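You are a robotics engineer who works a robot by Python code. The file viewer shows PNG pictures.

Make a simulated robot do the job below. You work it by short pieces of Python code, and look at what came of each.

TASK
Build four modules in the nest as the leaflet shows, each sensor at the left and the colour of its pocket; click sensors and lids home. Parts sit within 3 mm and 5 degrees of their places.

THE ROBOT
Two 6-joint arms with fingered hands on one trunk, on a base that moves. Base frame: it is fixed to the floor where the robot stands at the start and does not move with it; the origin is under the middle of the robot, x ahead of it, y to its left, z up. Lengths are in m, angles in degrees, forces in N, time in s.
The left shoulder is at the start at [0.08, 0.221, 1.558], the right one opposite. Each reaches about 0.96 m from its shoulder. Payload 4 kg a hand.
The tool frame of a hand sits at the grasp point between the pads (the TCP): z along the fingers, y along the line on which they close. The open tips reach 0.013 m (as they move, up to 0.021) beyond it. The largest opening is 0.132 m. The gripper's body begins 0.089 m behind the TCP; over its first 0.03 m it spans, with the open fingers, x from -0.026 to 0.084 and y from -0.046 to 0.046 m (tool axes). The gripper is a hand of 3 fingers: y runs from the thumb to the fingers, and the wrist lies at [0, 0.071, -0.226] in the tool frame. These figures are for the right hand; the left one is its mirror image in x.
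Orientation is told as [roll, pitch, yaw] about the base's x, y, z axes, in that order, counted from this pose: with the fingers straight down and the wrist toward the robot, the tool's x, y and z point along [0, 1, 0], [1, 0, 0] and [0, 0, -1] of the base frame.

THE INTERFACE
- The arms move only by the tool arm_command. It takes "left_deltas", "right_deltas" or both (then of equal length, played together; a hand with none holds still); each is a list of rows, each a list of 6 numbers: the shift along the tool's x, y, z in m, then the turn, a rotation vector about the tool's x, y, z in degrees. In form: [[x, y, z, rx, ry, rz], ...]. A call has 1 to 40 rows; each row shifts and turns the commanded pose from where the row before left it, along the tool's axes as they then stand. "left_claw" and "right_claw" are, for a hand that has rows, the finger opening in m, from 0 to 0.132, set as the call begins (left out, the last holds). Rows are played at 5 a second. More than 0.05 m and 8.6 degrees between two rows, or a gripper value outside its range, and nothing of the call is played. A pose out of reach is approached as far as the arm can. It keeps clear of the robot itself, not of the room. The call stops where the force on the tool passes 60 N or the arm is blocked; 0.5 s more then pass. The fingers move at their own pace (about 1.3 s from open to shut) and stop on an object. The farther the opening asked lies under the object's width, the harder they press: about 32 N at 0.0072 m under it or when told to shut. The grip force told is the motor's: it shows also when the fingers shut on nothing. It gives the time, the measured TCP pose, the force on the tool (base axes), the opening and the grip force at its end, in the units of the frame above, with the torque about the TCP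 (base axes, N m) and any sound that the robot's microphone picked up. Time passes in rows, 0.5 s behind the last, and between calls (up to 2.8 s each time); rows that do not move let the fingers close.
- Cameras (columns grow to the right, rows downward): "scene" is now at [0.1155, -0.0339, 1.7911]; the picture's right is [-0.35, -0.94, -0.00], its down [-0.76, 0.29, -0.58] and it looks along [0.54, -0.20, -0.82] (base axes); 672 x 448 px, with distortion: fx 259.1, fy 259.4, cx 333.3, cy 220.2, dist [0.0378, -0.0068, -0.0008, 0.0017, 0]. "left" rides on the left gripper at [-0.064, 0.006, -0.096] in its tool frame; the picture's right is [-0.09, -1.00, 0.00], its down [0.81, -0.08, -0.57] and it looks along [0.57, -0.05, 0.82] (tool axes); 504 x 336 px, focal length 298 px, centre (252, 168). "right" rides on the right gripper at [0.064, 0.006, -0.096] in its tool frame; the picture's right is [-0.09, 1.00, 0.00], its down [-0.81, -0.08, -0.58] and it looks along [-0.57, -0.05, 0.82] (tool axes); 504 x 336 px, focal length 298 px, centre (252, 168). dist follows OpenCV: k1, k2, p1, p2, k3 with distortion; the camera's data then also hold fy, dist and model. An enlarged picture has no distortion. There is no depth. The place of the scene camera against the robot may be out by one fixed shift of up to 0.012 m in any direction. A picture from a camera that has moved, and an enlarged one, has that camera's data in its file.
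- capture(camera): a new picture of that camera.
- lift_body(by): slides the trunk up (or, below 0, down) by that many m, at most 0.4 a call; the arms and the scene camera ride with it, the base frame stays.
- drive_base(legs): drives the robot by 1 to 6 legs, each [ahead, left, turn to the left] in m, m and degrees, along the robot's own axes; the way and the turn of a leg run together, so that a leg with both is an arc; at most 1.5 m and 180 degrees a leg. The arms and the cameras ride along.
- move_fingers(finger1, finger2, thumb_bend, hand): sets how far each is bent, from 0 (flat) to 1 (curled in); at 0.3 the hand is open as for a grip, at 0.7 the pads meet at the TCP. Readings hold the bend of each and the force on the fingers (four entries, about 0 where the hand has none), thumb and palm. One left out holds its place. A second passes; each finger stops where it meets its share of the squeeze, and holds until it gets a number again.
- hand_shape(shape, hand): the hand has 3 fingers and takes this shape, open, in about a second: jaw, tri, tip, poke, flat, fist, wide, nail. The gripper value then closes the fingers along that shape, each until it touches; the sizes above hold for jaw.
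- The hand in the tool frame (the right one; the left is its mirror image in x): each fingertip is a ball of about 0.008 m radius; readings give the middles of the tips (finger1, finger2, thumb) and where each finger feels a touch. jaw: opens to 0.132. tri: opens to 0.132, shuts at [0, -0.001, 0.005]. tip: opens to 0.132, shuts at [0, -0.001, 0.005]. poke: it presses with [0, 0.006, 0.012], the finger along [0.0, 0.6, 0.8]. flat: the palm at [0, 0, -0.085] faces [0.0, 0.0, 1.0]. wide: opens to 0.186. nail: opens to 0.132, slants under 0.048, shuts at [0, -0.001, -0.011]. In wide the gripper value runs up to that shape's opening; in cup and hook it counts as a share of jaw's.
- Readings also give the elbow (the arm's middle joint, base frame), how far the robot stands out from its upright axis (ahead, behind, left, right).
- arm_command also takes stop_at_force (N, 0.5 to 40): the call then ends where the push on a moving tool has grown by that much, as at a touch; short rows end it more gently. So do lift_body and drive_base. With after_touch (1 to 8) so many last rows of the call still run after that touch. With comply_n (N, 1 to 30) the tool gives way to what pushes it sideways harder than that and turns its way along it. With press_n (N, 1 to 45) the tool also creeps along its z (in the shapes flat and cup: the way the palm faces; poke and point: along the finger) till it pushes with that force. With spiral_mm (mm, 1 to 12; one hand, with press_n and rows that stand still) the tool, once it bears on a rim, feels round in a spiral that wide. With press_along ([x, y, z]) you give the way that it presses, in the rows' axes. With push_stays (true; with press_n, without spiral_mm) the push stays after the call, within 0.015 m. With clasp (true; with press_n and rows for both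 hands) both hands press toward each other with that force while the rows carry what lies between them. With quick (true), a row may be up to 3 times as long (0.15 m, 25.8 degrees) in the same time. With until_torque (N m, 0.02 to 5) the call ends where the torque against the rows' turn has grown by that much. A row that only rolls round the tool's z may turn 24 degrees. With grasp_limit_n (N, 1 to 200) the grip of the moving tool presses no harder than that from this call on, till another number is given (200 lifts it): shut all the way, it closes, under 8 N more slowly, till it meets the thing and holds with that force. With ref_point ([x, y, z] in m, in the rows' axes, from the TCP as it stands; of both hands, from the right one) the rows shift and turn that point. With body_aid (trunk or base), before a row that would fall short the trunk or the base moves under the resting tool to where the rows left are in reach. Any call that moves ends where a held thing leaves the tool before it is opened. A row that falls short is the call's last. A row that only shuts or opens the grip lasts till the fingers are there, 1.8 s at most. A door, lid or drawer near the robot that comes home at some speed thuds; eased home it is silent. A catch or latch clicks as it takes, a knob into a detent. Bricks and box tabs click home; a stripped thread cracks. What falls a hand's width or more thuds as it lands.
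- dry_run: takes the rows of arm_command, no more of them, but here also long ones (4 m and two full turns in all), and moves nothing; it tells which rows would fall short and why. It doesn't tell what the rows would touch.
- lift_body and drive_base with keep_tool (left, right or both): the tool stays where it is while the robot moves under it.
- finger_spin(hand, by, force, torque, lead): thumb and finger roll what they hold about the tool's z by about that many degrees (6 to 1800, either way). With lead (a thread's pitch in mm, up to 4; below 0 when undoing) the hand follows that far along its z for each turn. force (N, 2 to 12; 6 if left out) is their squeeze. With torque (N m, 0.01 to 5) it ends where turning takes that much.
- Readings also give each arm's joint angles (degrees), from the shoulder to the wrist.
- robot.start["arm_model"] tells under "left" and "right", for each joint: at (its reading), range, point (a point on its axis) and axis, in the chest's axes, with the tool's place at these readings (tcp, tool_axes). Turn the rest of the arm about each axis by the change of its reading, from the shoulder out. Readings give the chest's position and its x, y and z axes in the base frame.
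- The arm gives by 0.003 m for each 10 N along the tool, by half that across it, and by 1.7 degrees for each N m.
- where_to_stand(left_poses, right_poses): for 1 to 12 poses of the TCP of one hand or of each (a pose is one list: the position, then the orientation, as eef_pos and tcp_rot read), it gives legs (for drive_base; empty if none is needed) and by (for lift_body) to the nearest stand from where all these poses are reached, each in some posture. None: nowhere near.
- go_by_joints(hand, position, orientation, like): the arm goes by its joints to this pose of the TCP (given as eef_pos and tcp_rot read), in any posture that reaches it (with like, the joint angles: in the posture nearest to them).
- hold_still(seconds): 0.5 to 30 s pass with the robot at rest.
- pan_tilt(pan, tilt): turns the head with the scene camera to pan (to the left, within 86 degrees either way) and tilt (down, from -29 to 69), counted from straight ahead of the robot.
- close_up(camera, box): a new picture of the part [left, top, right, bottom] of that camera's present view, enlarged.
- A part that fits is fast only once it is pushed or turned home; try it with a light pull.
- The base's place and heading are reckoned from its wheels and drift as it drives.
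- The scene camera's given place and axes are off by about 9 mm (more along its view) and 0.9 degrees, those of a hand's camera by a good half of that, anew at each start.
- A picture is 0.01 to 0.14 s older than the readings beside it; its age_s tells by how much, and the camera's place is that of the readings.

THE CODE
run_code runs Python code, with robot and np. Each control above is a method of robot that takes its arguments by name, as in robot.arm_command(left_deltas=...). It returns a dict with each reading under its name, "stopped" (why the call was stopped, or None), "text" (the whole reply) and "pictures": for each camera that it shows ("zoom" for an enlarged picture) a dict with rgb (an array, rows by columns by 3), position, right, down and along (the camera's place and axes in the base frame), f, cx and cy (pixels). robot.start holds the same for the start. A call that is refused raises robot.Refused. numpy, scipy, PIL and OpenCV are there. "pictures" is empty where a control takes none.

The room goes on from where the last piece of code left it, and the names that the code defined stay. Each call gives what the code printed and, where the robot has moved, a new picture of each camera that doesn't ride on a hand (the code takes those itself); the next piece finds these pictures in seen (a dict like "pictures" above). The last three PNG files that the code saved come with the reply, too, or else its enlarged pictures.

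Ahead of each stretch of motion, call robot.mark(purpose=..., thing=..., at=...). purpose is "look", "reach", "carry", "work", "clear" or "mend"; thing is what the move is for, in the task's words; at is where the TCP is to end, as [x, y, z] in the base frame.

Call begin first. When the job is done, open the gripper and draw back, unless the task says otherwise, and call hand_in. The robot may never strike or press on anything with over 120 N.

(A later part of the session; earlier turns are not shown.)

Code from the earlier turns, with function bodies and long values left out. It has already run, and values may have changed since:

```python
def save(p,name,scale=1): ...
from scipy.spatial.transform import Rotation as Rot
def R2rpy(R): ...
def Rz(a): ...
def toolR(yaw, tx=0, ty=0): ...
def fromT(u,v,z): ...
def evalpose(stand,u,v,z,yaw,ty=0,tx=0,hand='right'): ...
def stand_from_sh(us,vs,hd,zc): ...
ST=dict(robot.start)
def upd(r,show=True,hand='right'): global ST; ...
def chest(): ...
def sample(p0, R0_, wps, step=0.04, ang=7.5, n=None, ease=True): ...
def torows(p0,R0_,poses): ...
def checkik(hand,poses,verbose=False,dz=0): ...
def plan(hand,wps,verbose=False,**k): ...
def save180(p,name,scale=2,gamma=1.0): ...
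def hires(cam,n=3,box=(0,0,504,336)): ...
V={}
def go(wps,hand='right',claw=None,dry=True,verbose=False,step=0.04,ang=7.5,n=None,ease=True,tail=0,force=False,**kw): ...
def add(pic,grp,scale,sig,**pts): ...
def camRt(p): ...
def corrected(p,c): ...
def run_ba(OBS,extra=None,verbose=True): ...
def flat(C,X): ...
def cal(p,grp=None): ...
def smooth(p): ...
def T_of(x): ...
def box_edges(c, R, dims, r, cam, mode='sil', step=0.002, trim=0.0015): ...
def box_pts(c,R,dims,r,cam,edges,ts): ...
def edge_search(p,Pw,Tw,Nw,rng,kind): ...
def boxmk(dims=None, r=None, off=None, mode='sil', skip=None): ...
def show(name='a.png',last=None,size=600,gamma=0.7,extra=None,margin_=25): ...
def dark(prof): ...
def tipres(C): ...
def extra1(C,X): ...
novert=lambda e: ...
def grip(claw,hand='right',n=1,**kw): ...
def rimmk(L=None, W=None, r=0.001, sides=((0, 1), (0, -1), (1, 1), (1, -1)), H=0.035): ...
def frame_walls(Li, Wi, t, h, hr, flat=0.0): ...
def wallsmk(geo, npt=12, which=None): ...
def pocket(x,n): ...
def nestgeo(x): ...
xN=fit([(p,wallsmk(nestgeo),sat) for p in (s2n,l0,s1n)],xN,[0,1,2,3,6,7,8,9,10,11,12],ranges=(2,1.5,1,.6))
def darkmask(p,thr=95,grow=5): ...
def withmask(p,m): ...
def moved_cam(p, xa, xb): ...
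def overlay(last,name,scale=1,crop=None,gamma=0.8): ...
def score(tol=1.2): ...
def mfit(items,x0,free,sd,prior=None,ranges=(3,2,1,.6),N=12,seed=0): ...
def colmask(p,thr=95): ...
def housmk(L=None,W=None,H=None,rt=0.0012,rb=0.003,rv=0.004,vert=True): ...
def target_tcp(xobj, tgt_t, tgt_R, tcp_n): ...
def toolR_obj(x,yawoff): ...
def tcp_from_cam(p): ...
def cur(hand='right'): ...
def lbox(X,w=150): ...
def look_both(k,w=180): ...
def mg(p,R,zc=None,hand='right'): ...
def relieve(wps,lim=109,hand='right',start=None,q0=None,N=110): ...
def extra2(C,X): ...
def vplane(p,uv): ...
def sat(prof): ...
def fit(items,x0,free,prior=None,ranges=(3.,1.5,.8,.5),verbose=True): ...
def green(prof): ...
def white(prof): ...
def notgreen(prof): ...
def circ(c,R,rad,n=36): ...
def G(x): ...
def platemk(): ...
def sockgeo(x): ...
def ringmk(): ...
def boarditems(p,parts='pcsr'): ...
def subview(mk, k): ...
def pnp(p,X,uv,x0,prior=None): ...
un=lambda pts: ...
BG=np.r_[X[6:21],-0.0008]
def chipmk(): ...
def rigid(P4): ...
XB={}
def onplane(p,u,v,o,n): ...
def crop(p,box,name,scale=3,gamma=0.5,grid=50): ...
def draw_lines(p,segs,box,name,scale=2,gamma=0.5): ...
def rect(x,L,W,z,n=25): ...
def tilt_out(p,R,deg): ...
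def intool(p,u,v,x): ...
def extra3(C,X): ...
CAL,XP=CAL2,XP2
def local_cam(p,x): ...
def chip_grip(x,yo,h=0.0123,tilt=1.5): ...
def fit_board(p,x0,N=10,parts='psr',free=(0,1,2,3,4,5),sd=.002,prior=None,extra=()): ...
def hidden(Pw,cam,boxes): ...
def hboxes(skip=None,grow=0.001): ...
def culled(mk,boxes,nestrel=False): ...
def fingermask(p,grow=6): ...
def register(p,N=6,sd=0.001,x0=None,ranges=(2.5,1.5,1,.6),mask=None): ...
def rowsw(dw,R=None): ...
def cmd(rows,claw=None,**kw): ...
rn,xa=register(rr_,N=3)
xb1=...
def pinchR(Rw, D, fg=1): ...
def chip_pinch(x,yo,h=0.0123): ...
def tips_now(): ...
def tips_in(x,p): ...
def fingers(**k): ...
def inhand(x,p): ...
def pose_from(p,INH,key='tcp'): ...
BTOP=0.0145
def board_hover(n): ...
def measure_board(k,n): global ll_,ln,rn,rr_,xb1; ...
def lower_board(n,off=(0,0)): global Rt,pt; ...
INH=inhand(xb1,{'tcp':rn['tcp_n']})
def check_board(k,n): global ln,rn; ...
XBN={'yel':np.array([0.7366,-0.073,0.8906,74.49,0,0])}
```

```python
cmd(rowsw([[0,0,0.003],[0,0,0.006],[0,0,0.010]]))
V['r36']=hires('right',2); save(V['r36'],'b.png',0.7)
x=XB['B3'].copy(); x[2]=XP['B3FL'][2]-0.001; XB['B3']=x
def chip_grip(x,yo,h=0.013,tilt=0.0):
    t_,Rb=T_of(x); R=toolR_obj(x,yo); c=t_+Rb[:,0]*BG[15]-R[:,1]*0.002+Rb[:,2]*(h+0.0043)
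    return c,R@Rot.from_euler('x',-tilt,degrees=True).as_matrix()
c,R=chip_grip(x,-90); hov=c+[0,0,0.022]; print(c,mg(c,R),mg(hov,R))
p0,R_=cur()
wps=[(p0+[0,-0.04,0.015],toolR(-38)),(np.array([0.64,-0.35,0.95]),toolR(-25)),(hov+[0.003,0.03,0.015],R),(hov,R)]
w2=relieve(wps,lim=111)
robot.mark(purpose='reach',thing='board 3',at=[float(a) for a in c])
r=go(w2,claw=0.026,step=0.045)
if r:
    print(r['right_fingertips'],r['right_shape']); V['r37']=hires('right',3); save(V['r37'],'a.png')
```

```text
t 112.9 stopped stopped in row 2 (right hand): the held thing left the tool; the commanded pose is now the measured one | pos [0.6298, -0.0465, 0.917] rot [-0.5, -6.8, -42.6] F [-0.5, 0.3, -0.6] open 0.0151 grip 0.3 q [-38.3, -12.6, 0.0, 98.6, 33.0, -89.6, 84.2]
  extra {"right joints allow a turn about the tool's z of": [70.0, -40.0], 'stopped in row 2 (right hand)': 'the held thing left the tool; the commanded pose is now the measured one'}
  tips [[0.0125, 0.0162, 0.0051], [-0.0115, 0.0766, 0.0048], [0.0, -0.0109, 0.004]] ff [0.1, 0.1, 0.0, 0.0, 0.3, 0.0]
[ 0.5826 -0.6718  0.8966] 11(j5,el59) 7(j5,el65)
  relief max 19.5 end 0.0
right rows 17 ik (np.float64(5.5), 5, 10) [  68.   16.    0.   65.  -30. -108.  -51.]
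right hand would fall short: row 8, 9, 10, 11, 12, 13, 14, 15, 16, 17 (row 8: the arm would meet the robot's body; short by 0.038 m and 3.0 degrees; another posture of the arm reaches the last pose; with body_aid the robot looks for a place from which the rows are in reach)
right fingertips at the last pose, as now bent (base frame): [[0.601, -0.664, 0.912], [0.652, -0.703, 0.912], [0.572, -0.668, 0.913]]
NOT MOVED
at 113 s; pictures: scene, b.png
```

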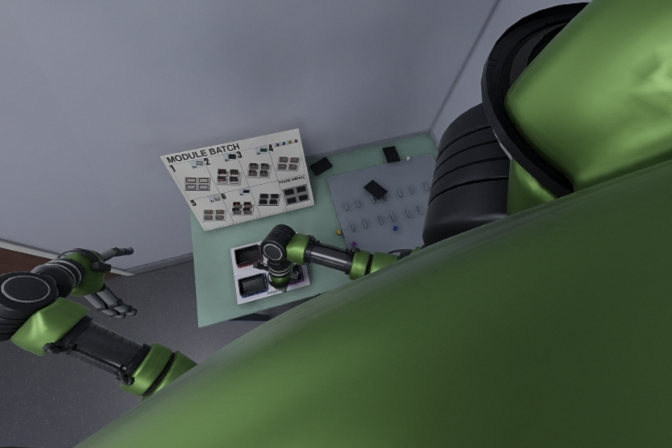

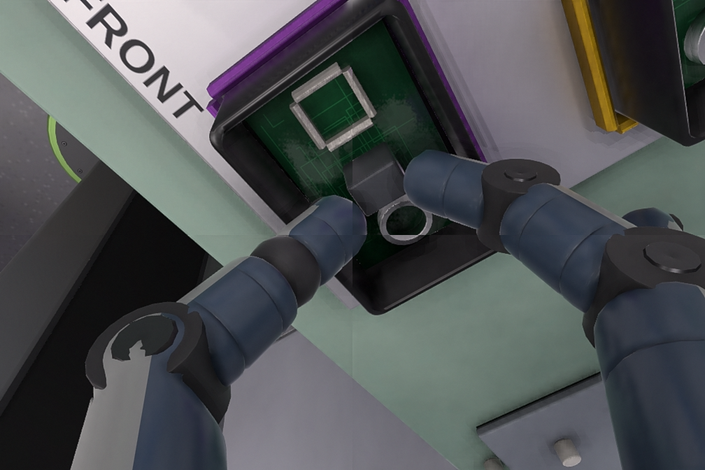

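```python
cmd(rowsw([[0,0,0.006],[0,0,0.012]]))
p0,R_=cur()
wps=[(p0+[0.04,-0.06,0.015],toolR(-38)),(np.array([0.76,-0.33,0.945]),toolR(-25)),(np.array([0.68,-0.58,0.94]),toolR(-17)),(hov+[0.008,0.008,0.012],R),(hov,R)]
w2=relieve(wps,lim=111)
r=go(w2,claw=0.026,step=0.045)
if r:
    print(r['right_fingertips'],r['right_shape']); V['r37']=hires('right',3); save(V['r37'],'a.png')
```

```text
t 113.9 stopped None | pos [0.629, -0.0454, 0.9354] rot [-0.5, -6.8, -42.6] F [-0.3, -0.4, -0.6] open 0.0162 grip 0.0 q [-38.4, -13.1, 0.0, 102.1, 33.1, -92.1, 85.8]
  extra {"right joints allow a turn about the tool's z of": [70.0, -40.0]}
  tips [[0.0125, 0.0162, 0.0051], [-0.0115, 0.0766, 0.0048], [-0.0002, -0.0129, 0.0045]] ff [0.0, 0.0, 0.0, 0.0, 0.0, 0.0]
  relief max 21.0 end 0.0
right rows 19 ik (np.float64(4.8), 5, 9) [  68.   16.    0.   65.  -30. -108.  -51.]
t 118.8 stopped None | pos [0.5814, -0.6731, 0.9167] rot [0.1, -0.1, -15.8] F [-1.1, -0.1, -0.2] open 0.027 grip 0.1 q [68.3, 14.8, 0.0, 66.7, -30.2, -108.0, -50.8]
  extra {"right joints allow a turn about the tool's z of": [20.0, -120.0]}
  err mm [ 0.6 -1.2 -0.2] deg [-0.12 -0.06 -0.27]
[[0.0124, 0.0212, 0.0051], [-0.0123, 0.0204, 0.0043], [0.0, -0.0216, 0.0045]] tip
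at 119 s; pictures: scene, a.png
```

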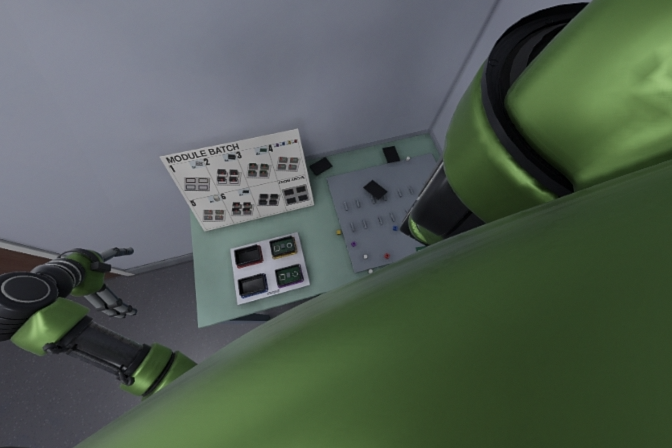

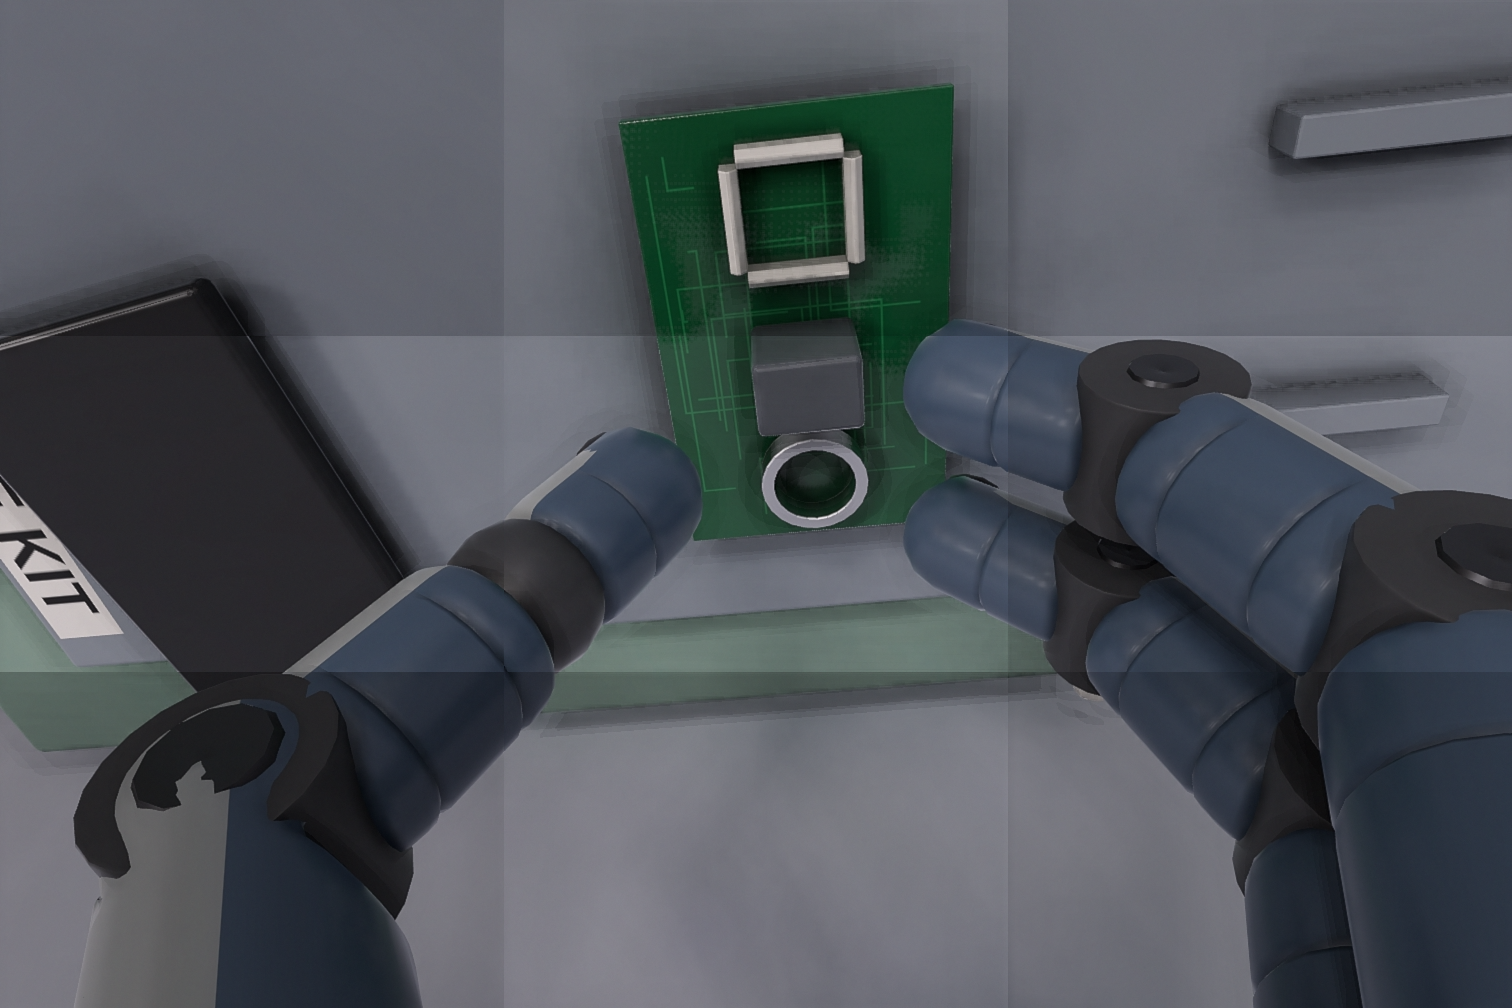

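```python
def pick_board(name,k,yo,h=0.0127):
    global INH
    p=cal(V['r'+k]); x=fit_board(p,XB[name],N=5,sd=.0015,parts='psr',prior={4:(0,.5),5:(0,.5)}); print(x)
    c,R=chip_grip(x,yo,h); go([(c,R)],step=0.008)
    for it in range(2):
        V['rt']=hires('right',3); p=cal(V['rt']); x=fit_board(p,x,N=3,sd=.001,parts='psr',prior={4:(0,.5),5:(0,.5)})
        c,R=chip_grip(x,yo,h); d=R.T@(c-cur()[0]); print('  tips on board',tips_in(x,p).tolist(),'rest mm',d*1000)
        if it==1 or (abs(d[0])<.0015 and abs(d[1])<.002 and abs(d[2])<.001): break
        go([(c,R)],step=0.004,ease=False)
    grip(0.0,grasp_limit_n=4)
    V['rg']=hires('right',3); p=cal(V['rg']); x=fit_board(p,x,N=8,sd=.0015,parts='psr',prior={4:(0,2),5:(0,2)}); show('a.png',size=500)
    INH=inhand(x,p); print('  in hand',INH[0]*1000,x,tips_in(x,p).tolist())
pick_board('B3','37',-90)
```

```text
best 162
   n 84/104 med|e| 0.42px in1px 0.65 px/mm 6.2
   n 56/56 med|e| 0.26px in1px 1.00 px/mm 6.9
   n 48/48 med|e| 0.19px in1px 1.00 px/mm 5.8
   sd [0.06 0.13 0.29 0.14 0.4  0.28]
[ 0.5853 -0.6716  0.8786 74.5226 -0.0064 -0.0902]
right rows 5 ik (np.float64(7.6), 5, 0) [  68.   17.    0.   60.  -30. -104.  -48.]
t 120.1 stopped None | pos [0.5807, -0.6721, 0.8959] rot [0.0, 0.0, -15.3] F [0.2, -0.9, 0.2] open 0.027 grip 0.1 q [68.2, 15.7, 0.0, 61.4, -29.8, -104.1, -49.0]
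  extra {"right joints allow a turn about the tool's z of": [230.0, -120.0]}
  err mm [-1.7  0.6  0.2] deg [0.   0.05 0.17]
  best 144
   n 76/104 med|e| 0.64px in1px 0.83 px/mm 7.1
   n 55/56 med|e| 1.17px in1px 0.45 px/mm 8.0
   n 48/48 med|e| 0.31px in1px 0.98 px/mm 6.6
   sd [0.07 0.14 0.27 0.14 0.38 0.28]
  tips on board [[12.1, -18.2, 12.4], [-12.6, -17.5, 13.3], [-0.4, 24.5, 13.0]] rest mm [-0.5424  0.9237  0.519 ]
t 121.6 stopped None | pos [0.5807, -0.6719, 0.8959] rot [0.0, 0.0, -15.3] F [-1.0, -0.8, -0.1] open 0.0113 grip 3.2 q [68.2, 15.7, 0.0, 61.4, -29.8, -104.1, -49.0]
  extra {'left_mean force': [-0.15, -0.02, 0.01], 'right_mean force': [0.0, -0.19, 0.16], 'right_touch': [[0.0068, 0.0089, 0.0047], [-0.0054, 0.0089, 0.0048], [0.0, -0.0071, 0.0045]], "right joints allow a turn about the tool's z of": [230.0, -120.0]}
  tips [[0.0121, 0.0142, 0.0044], [-0.0122, 0.0112, 0.0051], [0.0004, -0.0139, 0.0043]] ff [1.8, 1.5, 0.0, 0.1, 2.3, 0.0]
  best 121
   n 67/104 med|e| 0.40px in1px 0.87 px/mm 7.1
   n 56/56 med|e| 1.60px in1px 0.48 px/mm 8.0
   n 34/48 med|e| 0.31px in1px 0.97 px/mm 6.6
   sd [0.07 0.13 0.27 0.18 0.68 0.33]
  in hand [ 1.3444  0.8064 16.9644] [ 0.5826 -0.6702  0.8789 76.4698  0.8792 -0.3943] [[10.4, -13.5, 12.7], [-13.8, -9.8, 12.1], [-0.4, 14.9, 12.4]]
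at 122 s; pictures: scene, a.png
```

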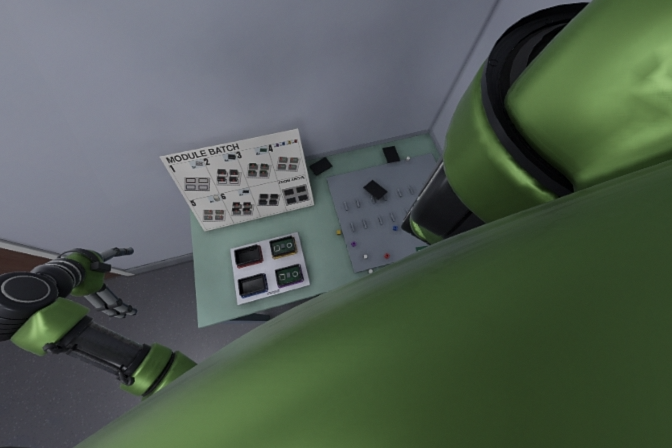

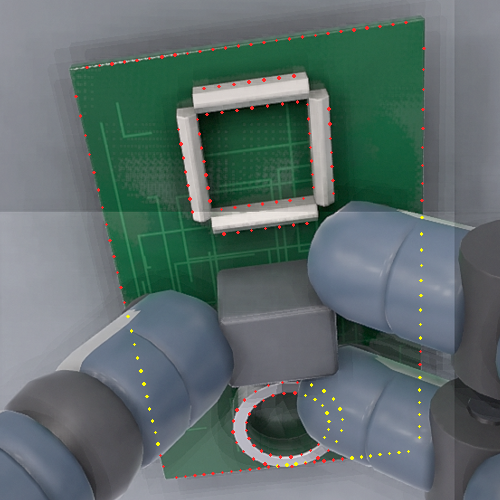

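```python
pt,Rt=board_hover('red'); print(pt,R2rpy(Rt)); p0,R_=cur()
robot.mark(purpose='carry',thing='board 3 into the red housing',at=[float(pt[0]),float(pt[1]),0.916])
wps=[(p0+[0.005,0.008,0.03],R_),(np.array([0.68,-0.57,0.945]),toolR(-16)),(np.array([0.765,-0.33,0.955]),toolR(-17)),(pt+[-0.008,-0.06,0.016],Rt),(pt,Rt)]
w2=relieve(wps,lim=111); r=go(w2,step=0.042)
if r: print(ST['right_finger forces']); measure_board('38','red')
```

```text
[0.7686 0.0465 0.9422] [ -0.2981  -0.8486 -17.1987]
  relief max 22.5 end 0.0
right rows 22 ik (np.float64(4.6), 5, 10) [ -33.   19.    0.   65.   32. -106.   58.]
t 127.4 stopped None | pos [0.7685, 0.0455, 0.9449] rot [-0.1, -1.0, -17.4] F [-0.1, 0.0, -0.1] open 0.0091 grip 3.3 q [-33.4, 18.0, 0.0, 66.9, 32.6, -106.8, 58.5]
  extra {'right_touch': [[0.008, 0.0093, 0.0051], [-0.0057, 0.0104, 0.0064], [0.0002, -0.0072, 0.004]], "right joints allow a turn about the tool's z of": [110.0, -20.0]}
  err mm [ 0.6 -0.4  2. ] deg [ 0.11 -0.08 -0.13]
[2.2, 1.5, 0.0, 0.0, 2.0, 0.0]
  best 80
   n 85/168 med|e| 0.17px in1px 0.93 px/mm 4.2
   sd [0.17 0.07 0.24 0.06 0.17 0.16]
  nest seen at [-0.94  0.08 -0.68] [-0.01 -0.06  0.05]
  best 111
   n 151/251 med|e| 0.33px in1px 0.73 px/mm 3.3
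   sd [0.14 0.53 0.59 0.08 0.14 0.15]
  nest seen at [-2.1   0.08  0.79] [-0.09  0.07  0.02]
  best 186
   n 64/104 med|e| 0.67px in1px 0.59 px/mm 7.2
   n 43/56 med|e| 1.00px in1px 0.51 px/mm 8.1
   n 29/48 med|e| 0.30px in1px 1.00 px/mm 6.7
   n 59/104 med|e| 0.96px in1px 0.51 px/mm 3.9
   n 53/56 med|e| 0.96px in1px 0.53 px/mm 4.1
   n 29/48 med|e| 0.38px in1px 0.79 px/mm 3.9
   sd [0.06 0.1  0.16 0.16 0.55 0.21]
[ 0.772   0.048   0.9284 75.3918  0.5214 -0.5564] from pocket [ 1.9915  0.6016 52.2005] in tool [ 2.5409  0.8881 16.4606]
at 127 s; pictures: scene, a.png
```

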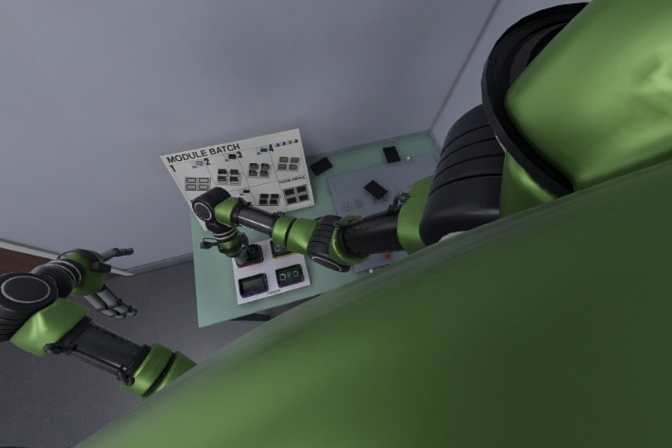

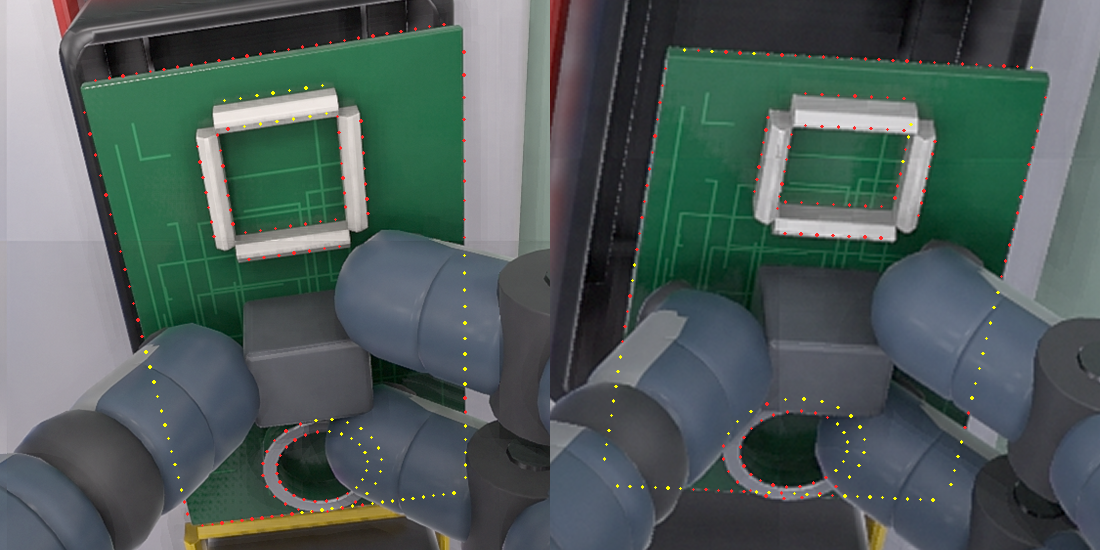

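```python
def set_board(n,k,above=0.008):
    global pt,Rt
    seat=pocket(xN,n)+[0,0,BTOP]
    pt,Rt=target_tcp(xb1,seat,Rz(xN[3]),rn['tcp_n'])
    go([(pt+[0,0,0.026],Rt),(pt+[0,0,above],Rt)],step=0.005,ease=False,stop_at_force=2.0)
    print('above seat',(cur()[0]-pt)*1000,ST['right_fingertips'],ST['right_finger forces'])
    if (cur()[0]-pt)[2]>0.014: print('TOO HIGH'); return
    p0,R_=cur(); robot.mark(purpose='clear',thing='board',at=[float(p0[0]),float(p0[1]),0.945])
    cmd([[0,0.0004,-0.0005,0,0,0]]*2,claw=0.0205)
    XBN[n]=check_board(k,n)
set_board('red','39')
```

```text
right rows 6 ik (np.float64(9.2), 5, 0) [ -33.   19.    0.   59.   32. -101.   56.]
t 129.1 stopped None | pos [0.7672, 0.046, 0.9142] rot [-0.8, -1.2, -18.0] F [0.4, -0.8, 0.3] open 0.009 grip 2.6 q [-33.9, 19.2, 0.0, 60.0, 31.6, -101.8, 56.6]
  extra {'right_touch': [[0.0074, 0.0087, 0.0048], [-0.0064, 0.0099, 0.0058], [0.0002, -0.0096, 0.0062]], "right joints allow a turn about the tool's z of": [110.0, -230.0]}
  err mm [-0.4 -0.   0.9] deg [-0.04  0.14  0.22]
above seat [-0.3593 -0.034   8.8538] [[0.0117, 0.0128, 0.0053], [-0.0122, 0.0112, 0.0051], [0.0004, -0.0139, 0.0043]] [2.3, 1.7, 0.0, 0.0, 2.9, 0.0]
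t 130.9 stopped None | pos [0.7688, 0.0463, 0.9173] rot [-0.7, -1.3, -17.9] F [3.4, -0.8, 5.0] open 0.0211 grip 0.0 q [-33.7, 19.2, 0.0, 60.5, 31.6, -102.1, 56.6]
  extra {'right_touch': [[0.0131, 0.025, 0.0095], None, [-0.0012, -0.0252, 0.0091]], "right joints allow a turn about the tool's z of": [110.0, -230.0]}
  tips [[0.0116, 0.0172, 0.0053], [-0.0121, 0.0166, 0.0057], [0.0001, -0.0181, 0.0033]] ff [3.1, 0.0, 0.0, 0.1, 7.0, 0.1]
  best 81
   n 86/137 med|e| 0.16px in1px 0.93 px/mm 4.8
   sd [0.19 0.08 0.25 0.07 0.18 0.15]
  nest seen at [-0.89  0.79 -0.63] [-0.05  0.01  0.1 ]
  best 76
   n 91/251 med|e| 0.40px in1px 0.67 px/mm 5.0
   sd [0.19 0.64 0.7  0.14 0.17 0.15]
  nest seen at [-1.9  -0.09 -0.04] [ 0.04  0.02 -0.09]
  best 131
   n 42/56 med|e| 0.85px in1px 0.64 px/mm 7.6
   n 26/48 med|e| 1.36px in1px 0.23 px/mm 6.3
   n 30/42 med|e| 0.42px in1px 0.90 px/mm 7.2
   n 41/48 med|e| 0.33px in1px 0.93 px/mm 5.4
   n 35/42 med|e| 0.67px in1px 0.83 px/mm 5.6
   sd [0.08 0.25 0.4  0.2  0.59 0.53]
[ 0.7699  0.0486  0.8922 74.6607 -0.7762 -1.2894] [-0.0556  1.2331 16.0087]
at 132 s; pictures: scene, a.png
```

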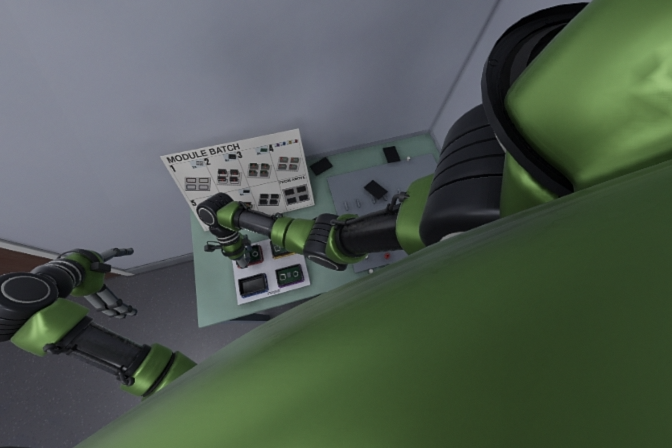

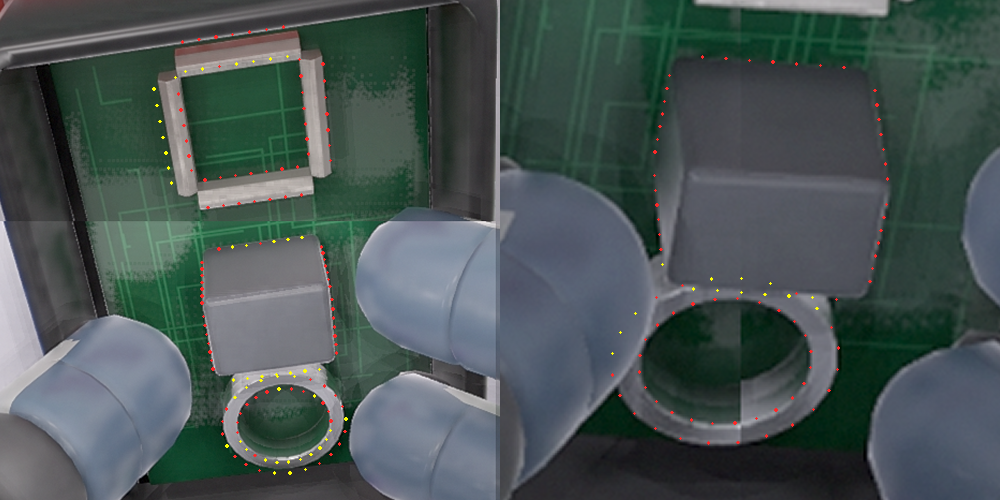

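```python
x=XB['B4'].copy(); x[2]=0.8705; x[4:6]=0; XB['B4']=x
c,R=chip_grip(x,-90); hov=c+[0,0,0.024]; print(c,mg(c,R),mg(hov,R))
p0,R_=cur()
wps=[(p0+[0,0,0.02],R_),(np.array([0.765,-0.08,0.95]),toolR(-19)),(np.array([0.755,-0.33,0.95]),toolR(-21)),(np.array([0.62,-0.53,0.935]),toolR(-23)),(hov+[0.02,-0.003,0.008],R),(hov,R)]
w2=relieve(wps,lim=111)
robot.mark(purpose='reach',thing='board 4',at=[float(a) for a in c])
r=go(w2,claw=0.016,step=0.045)
if r:
    print(r['right_fingertips']); V['r40']=hires('right',3); save(V['r40'],'a.png',0.7)
    V['l40']=hires('left',2,(170,150,380,290)); save(V['l40'],'b.png')
```

```text
[ 0.4597 -0.5108  0.8878] 10(j5,el93) 6(j5,el98)
  relief max 21.0 end 0.0
right rows 21 ik (np.float64(4.1), 5, 10) [  77.  -14.    0.   98.  -31. -109.  -54.]
t 133.3 stopped stopped in row 4 (right hand): the held thing left the tool; the commanded pose is now the measured one | pos [0.7655, 0.0324, 0.9353] rot [1.0, -2.3, -18.3] F [0.2, -0.2, 0.1] open 0.0167 grip 4.4 q [-32.5, 15.0, 0.0, 70.0, 31.9, -105.5, 57.7]
  extra {"right joints allow a turn about the tool's z of": [110.0, -20.0], 'stopped in row 4 (right hand)': 'the held thing left the tool; the commanded pose is now the measured one'}
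  err mm [309.  543.7  25.1] deg [ 0.03 -2.51  4.89]
[[0.0127, 0.0163, 0.0052], [-0.0124, 0.0126, 0.0045], [0.0005, -0.0142, 0.0027]]
at 133 s; pictures: scene, a.png, b.png
```

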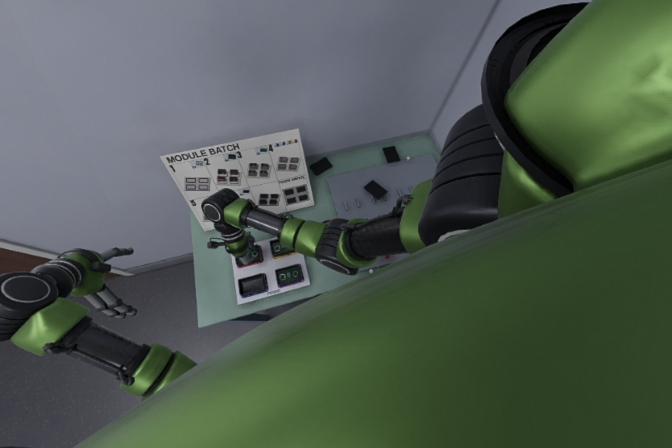

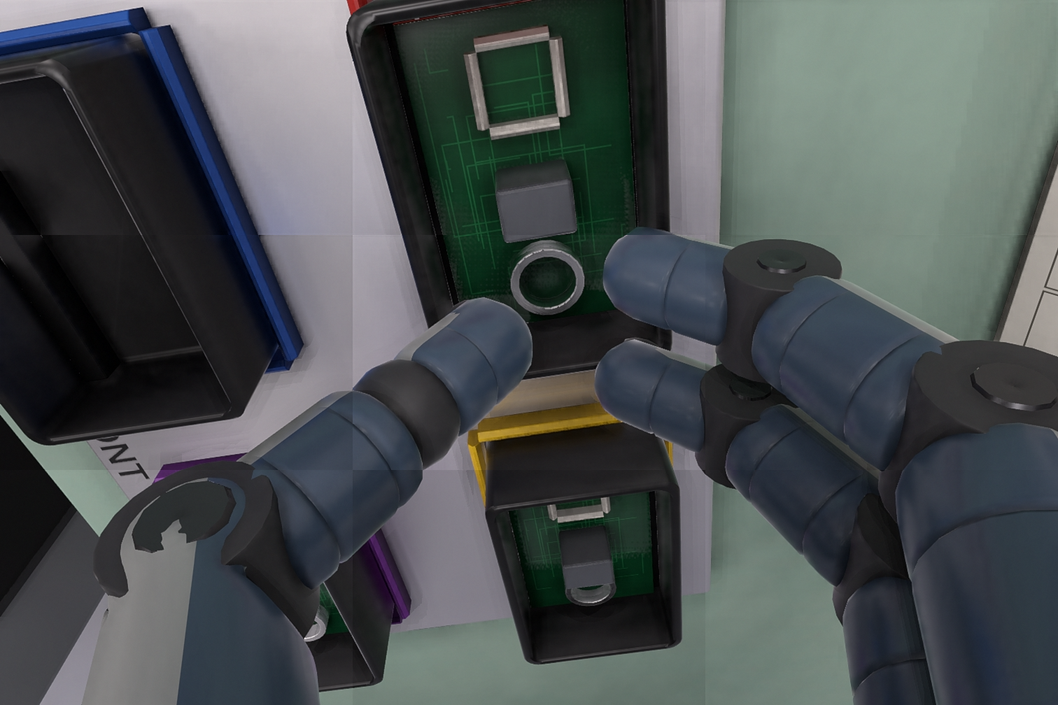

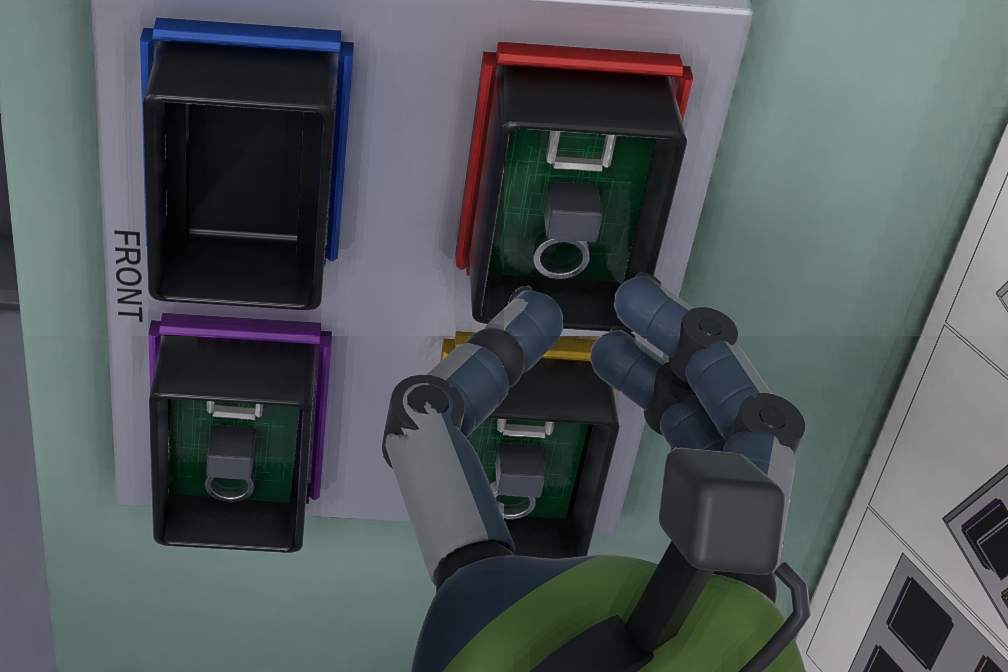

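```python
p0,R_=cur()
wps=[(np.array([0.765,-0.08,0.95]),toolR(-19)),(np.array([0.755,-0.33,0.95]),toolR(-21)),(np.array([0.62,-0.53,0.935]),toolR(-23)),(hov+[0.02,-0.003,0.008],R),(hov,R)]
w2=relieve(wps,lim=111)
r=go(w2,claw=0.026,step=0.045)
if r:
    print(r['right_fingertips']); V['r40']=hires('right',3); save(V['r40'],'a.png',0.7)
```

```text
relief max 21.0 end 0.0
right rows 20 ik (np.float64(4.1), 5, 9) [  77.  -14.    0.   98.  -31. -109.  -54.]
t 138.4 stopped None | pos [0.4566, -0.5121, 0.9098] rot [0.1, 0.1, -22.8] F [0.7, 0.3, -0.3] open 0.0276 grip 0.0 q [78.2, -14.6, 0.0, 97.9, -31.7, -108.2, -54.4]
  extra {"right joints allow a turn about the tool's z of": [10.0, -110.0]}
  err mm [-3.1 -1.5 -0.6] deg [0.12 0.07 0.2 ]
[[0.0117, 0.0207, 0.0058], [-0.0118, 0.0212, 0.0049], [0.0001, -0.0218, 0.0048]]
at 138 s; pictures: scene, a.png
```

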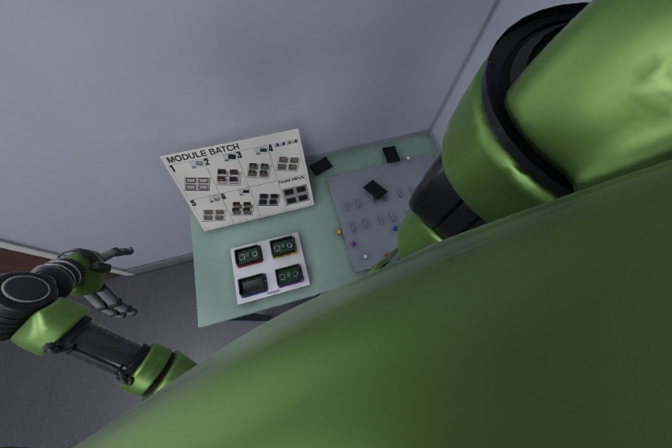

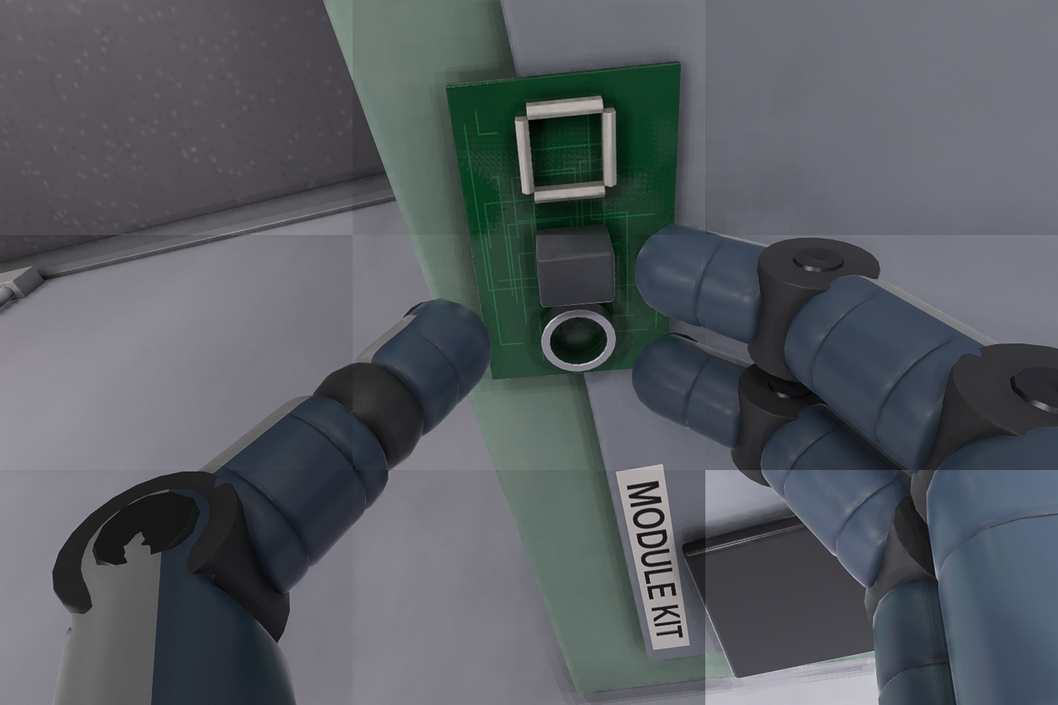

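```python
pick_board('B4','40',-90)
ok_=ST['right_opening']>0.007 and abs(INH[0][2]-0.017)<0.002
if ok_:
    pt,Rt=board_hover('blue'); print(pt,R2rpy(Rt)); p0,R_=cur()
    robot.mark(purpose='carry',thing='board 4 into the blue housing',at=[float(pt[0]),float(pt[1]),0.916])
    wps=[(p0+[0.008,0.0,0.03],R_),(np.array([0.62,-0.53,0.94]),toolR(-22)),(np.array([0.755,-0.33,0.955]),toolR(-19)),(pt+[0.025,-0.11,0.018],Rt),(pt,Rt)]
    w2=relieve(wps,lim=111); r=go(w2,step=0.042)
    if r: print(ST['right_finger forces']); measure_board('41','blue')
```

```text
best 184
   n 84/104 med|e| 0.15px in1px 0.88 px/mm 6.2
   n 56/56 med|e| 0.39px in1px 0.96 px/mm 6.9
   n 48/48 med|e| 0.16px in1px 1.00 px/mm 5.9
   sd [0.06 0.11 0.26 0.13 0.4  0.28]
[ 0.4607 -0.5123  0.8721 66.9456 -0.0055 -0.1814]
right rows 5 ik (np.float64(6.9), 5, 0) [  78.  -13.    0.   93.  -31. -106.  -52.]
t 139.8 stopped None | pos [0.4588, -0.5115, 0.8871] rot [-0.1, 0.2, -23.3] F [0.8, -0.2, -0.6] open 0.0276 grip 0.0 q [77.7, -13.7, 0.0, 93.2, -30.8, -105.5, -51.5]
  extra {"right joints allow a turn about the tool's z of": [20.0, -110.0]}
  err mm [-0.   1.8 -0.6] deg [-0.14  0.18 -0.32]
  best 148
   n 77/104 med|e| 0.34px in1px 0.87 px/mm 7.1
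   n 55/56 med|e| 0.54px in1px 0.56 px/mm 8.0
   n 48/48 med|e| 0.26px in1px 0.96 px/mm 6.6
   sd [0.07 0.12 0.24 0.14 0.37 0.26]
  tips on board [[11.2, -18.8, 11.0], [-12.3, -19.2, 12.0], [-0.2, 23.8, 12.2]] rest mm [-0.4891 -0.0272 -0.0873]
t 141.0 stopped None | pos [0.4589, -0.5112, 0.8871] rot [-0.1, 0.1, -23.3] F [-0.2, 0.0, 0.7] open 0.0102 grip 3.2 q [77.7, -13.7, 0.0, 93.3, -30.8, -105.5, -51.5]
  extra {'left_mean force': [0.01, 0.01, 0.29], 'right_mean force': [0.14, -0.02, 0.22], 'right_touch': [[0.0082, 0.0099, 0.0077], [-0.0073, 0.0096, 0.0049], [-0.0001, -0.0062, 0.0041]], "right joints allow a turn about the tool's z of": [20.0, -110.0]}
  tips [[0.012, 0.0132, 0.0049], [-0.0126, 0.016, 0.0053], [0.0, -0.0141, 0.0037]] ff [0.6, 0.7, 0.0, 0.0, 1.3, 0.0]
  best 151
   n 67/104 med|e| 0.44px in1px 0.91 px/mm 7.1
   n 52/56 med|e| 0.37px in1px 0.67 px/mm 8.0
   n 46/48 med|e| 0.23px in1px 0.96 px/mm 6.6
   sd [0.08 0.13 0.27 0.16 0.6  0.31]
  in hand [ 0.1406  1.5298 16.9252] [ 0.46   -0.5107  0.8717 67.1351 -0.243  -0.1506] [[11.8, -11.8, 11.9], [-12.8, -14.4, 11.6], [0.0, 15.6, 13.3]]
[0.6682 0.0753 0.9422] [ -0.1532   0.3295 -15.9276]
  relief max 22.5 end 0.0
right rows 23 ik (np.float64(5.1), 5, 10) [ -44.   10.    0.   77.   37. -104.   68.]
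t 146.9 stopped None | pos [0.6681, 0.0751, 0.9436] rot [0.3, 0.2, -15.9] F [-0.6, -0.1, 0.2] open 0.0087 grip 4.3 q [-44.1, 9.1, 0.0, 78.6, 37.0, -104.2, 68.2]
  extra {'right_touch': [[0.0042, 0.0119, 0.0056], [-0.0071, 0.0108, 0.0049], [-0.0002, -0.0058, 0.004]], "right joints allow a turn about the tool's z of": [100.0, -20.0]}
  err mm [-1.2  0.7  2.3] deg [ 0.17 -0.08  0.02]
[1.0, 3.4, 0.1, 0.0, 3.3, 0.1]
  best 73
   n 77/168 med|e| 0.17px in1px 0.92 px/mm 4.4
   sd [0.14 0.18 0.27 0.11 0.18 0.18]
  nest seen at [-1.49  1.56  0.48] [-0.    0.05  0.03]
  best 105
   n 137/251 med|e| 0.28px in1px 0.77 px/mm 3.3
   sd [0.13 0.48 0.53 0.07 0.14 0.14]
  nest seen at [-1.33 -1.24  0.94] [0.01 0.01 0.  ]
  best 226
   n 74/104 med|e| 0.32px in1px 0.86 px/mm 7.2
   n 39/56 med|e| 1.80px in1px 0.03 px/mm 8.1
   n 44/48 med|e| 0.75px in1px 0.70 px/mm 6.7
   n 67/104 med|e| 0.61px in1px 0.87 px/mm 4.0
   n 53/56 med|e| 0.98px in1px 0.51 px/mm 4.1
   n 33/48 med|e| 0.43px in1px 0.91 px/mm 3.9
   sd [0.07 0.1  0.17 0.17 0.51 0.18]
[ 0.6708  0.0746  0.9278 72.1281  2.4506  0.7411] from pocket [ 1.1403 -0.3979 51.5488] in tool [ 0.7622  2.3026 16.2072]
at 147 s; pictures: scene, a.png
```

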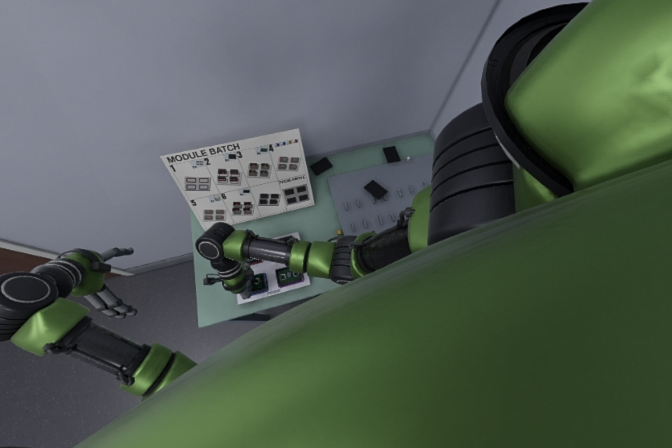

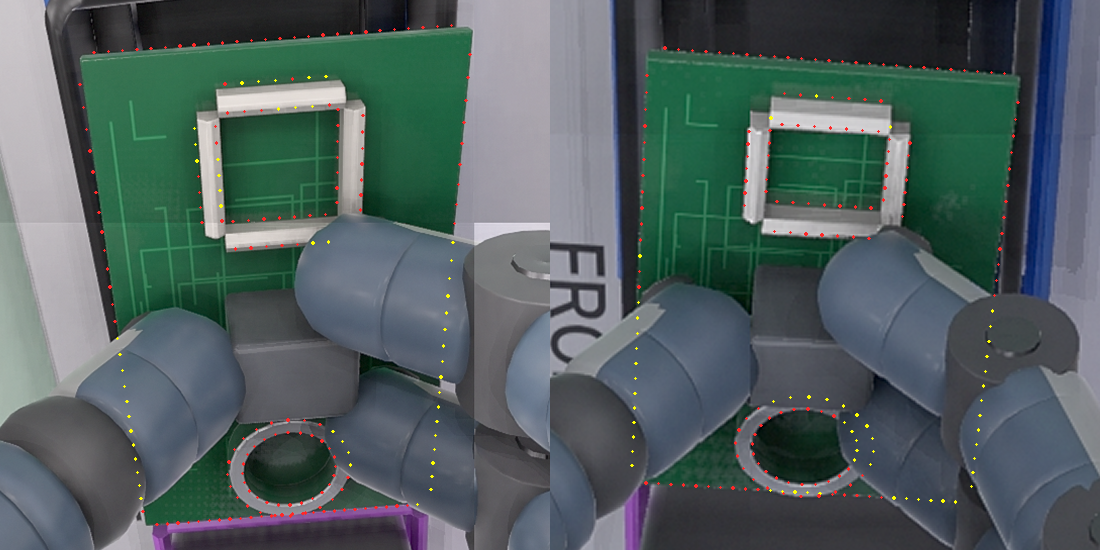

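```python
set_board('blue','42',above=0.009)
```

```text
right rows 6 ik (np.float64(11.2), 5, 0) [ -45.    9.    0.   74.   34. -100.   64.]
t 148.5 stopped None | pos [0.6647, 0.0748, 0.9168] rot [0.7, -2.0, -13.3] F [-0.1, -0.9, 0.4] open 0.0087 grip 3.7 q [-45.5, 9.2, 0.0, 74.4, 34.2, -100.2, 64.0]
  extra {'right_touch': [[0.0046, 0.0117, 0.0051], [-0.0065, 0.0113, 0.0045], [0.0004, -0.0044, 0.0042]], "right joints allow a turn about the tool's z of": [100.0, -40.0]}
  err mm [ 0.  -2.3  0.4] deg [-0.    0.1   0.08]
above seat [ 0.0219 -2.2512  9.3826] [[0.0119, 0.0122, 0.0048], [-0.012, 0.0145, 0.0053], [-0.0002, -0.0115, 0.0043]] [1.1, 3.5, 0.0, 0.1, 3.3, 0.0]
t 150.2 stopped None | pos [0.6666, 0.0738, 0.9181] rot [0.8, -2.0, -13.4] F [2.2, -0.1, 4.2] open 0.0203 grip 0.0 q [-45.4, 9.1, 0.0, 74.7, 34.2, -100.4, 64.0]
  extra {'right_touch': [None, [-0.0127, 0.0246, 0.011], [0.0, -0.0234, 0.0091]], "right joints allow a turn about the tool's z of": [100.0, -40.0]}
  tips [[0.0118, 0.0168, 0.0051], [-0.0114, 0.0194, 0.0058], [0.0001, -0.0161, 0.0025]] ff [0.1, 1.8, 0.1, 0.1, 4.5, 0.0]
  best 79
   n 78/139 med|e| 0.08px in1px 1.00 px/mm 4.8
   sd [0.14 0.18 0.22 0.11 0.17 0.17]
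  nest seen at [-1.12  1.06  0.44] [-0.03  0.02  0.02]
  best 50
   n 50/251 med|e| 0.26px in1px 1.00 px/mm 5.0
   sd [0.27 0.56 0.67 0.18 0.19 0.15]
  nest seen at [-1.41 -1.3   0.13] [ 0.05  0.   -0.12]
  best 155
   n 55/56 med|e| 0.75px in1px 0.64 px/mm 7.4
   n 44/48 med|e| 0.72px in1px 0.77 px/mm 6.2
   n 36/42 med|e| 0.68px in1px 0.83 px/mm 7.1
   n 43/48 med|e| 0.81px in1px 0.67 px/mm 5.5
   n 26/42 med|e| 0.71px in1px 0.73 px/mm 5.7
   sd [0.09 0.24 0.4  0.18 0.57 0.49]
[ 0.669   0.0761  0.8917 72.9107 -1.5979 -1.679 ] [-0.6434  1.024  15.4239]
at 150 s; pictures: scene, a.png
```

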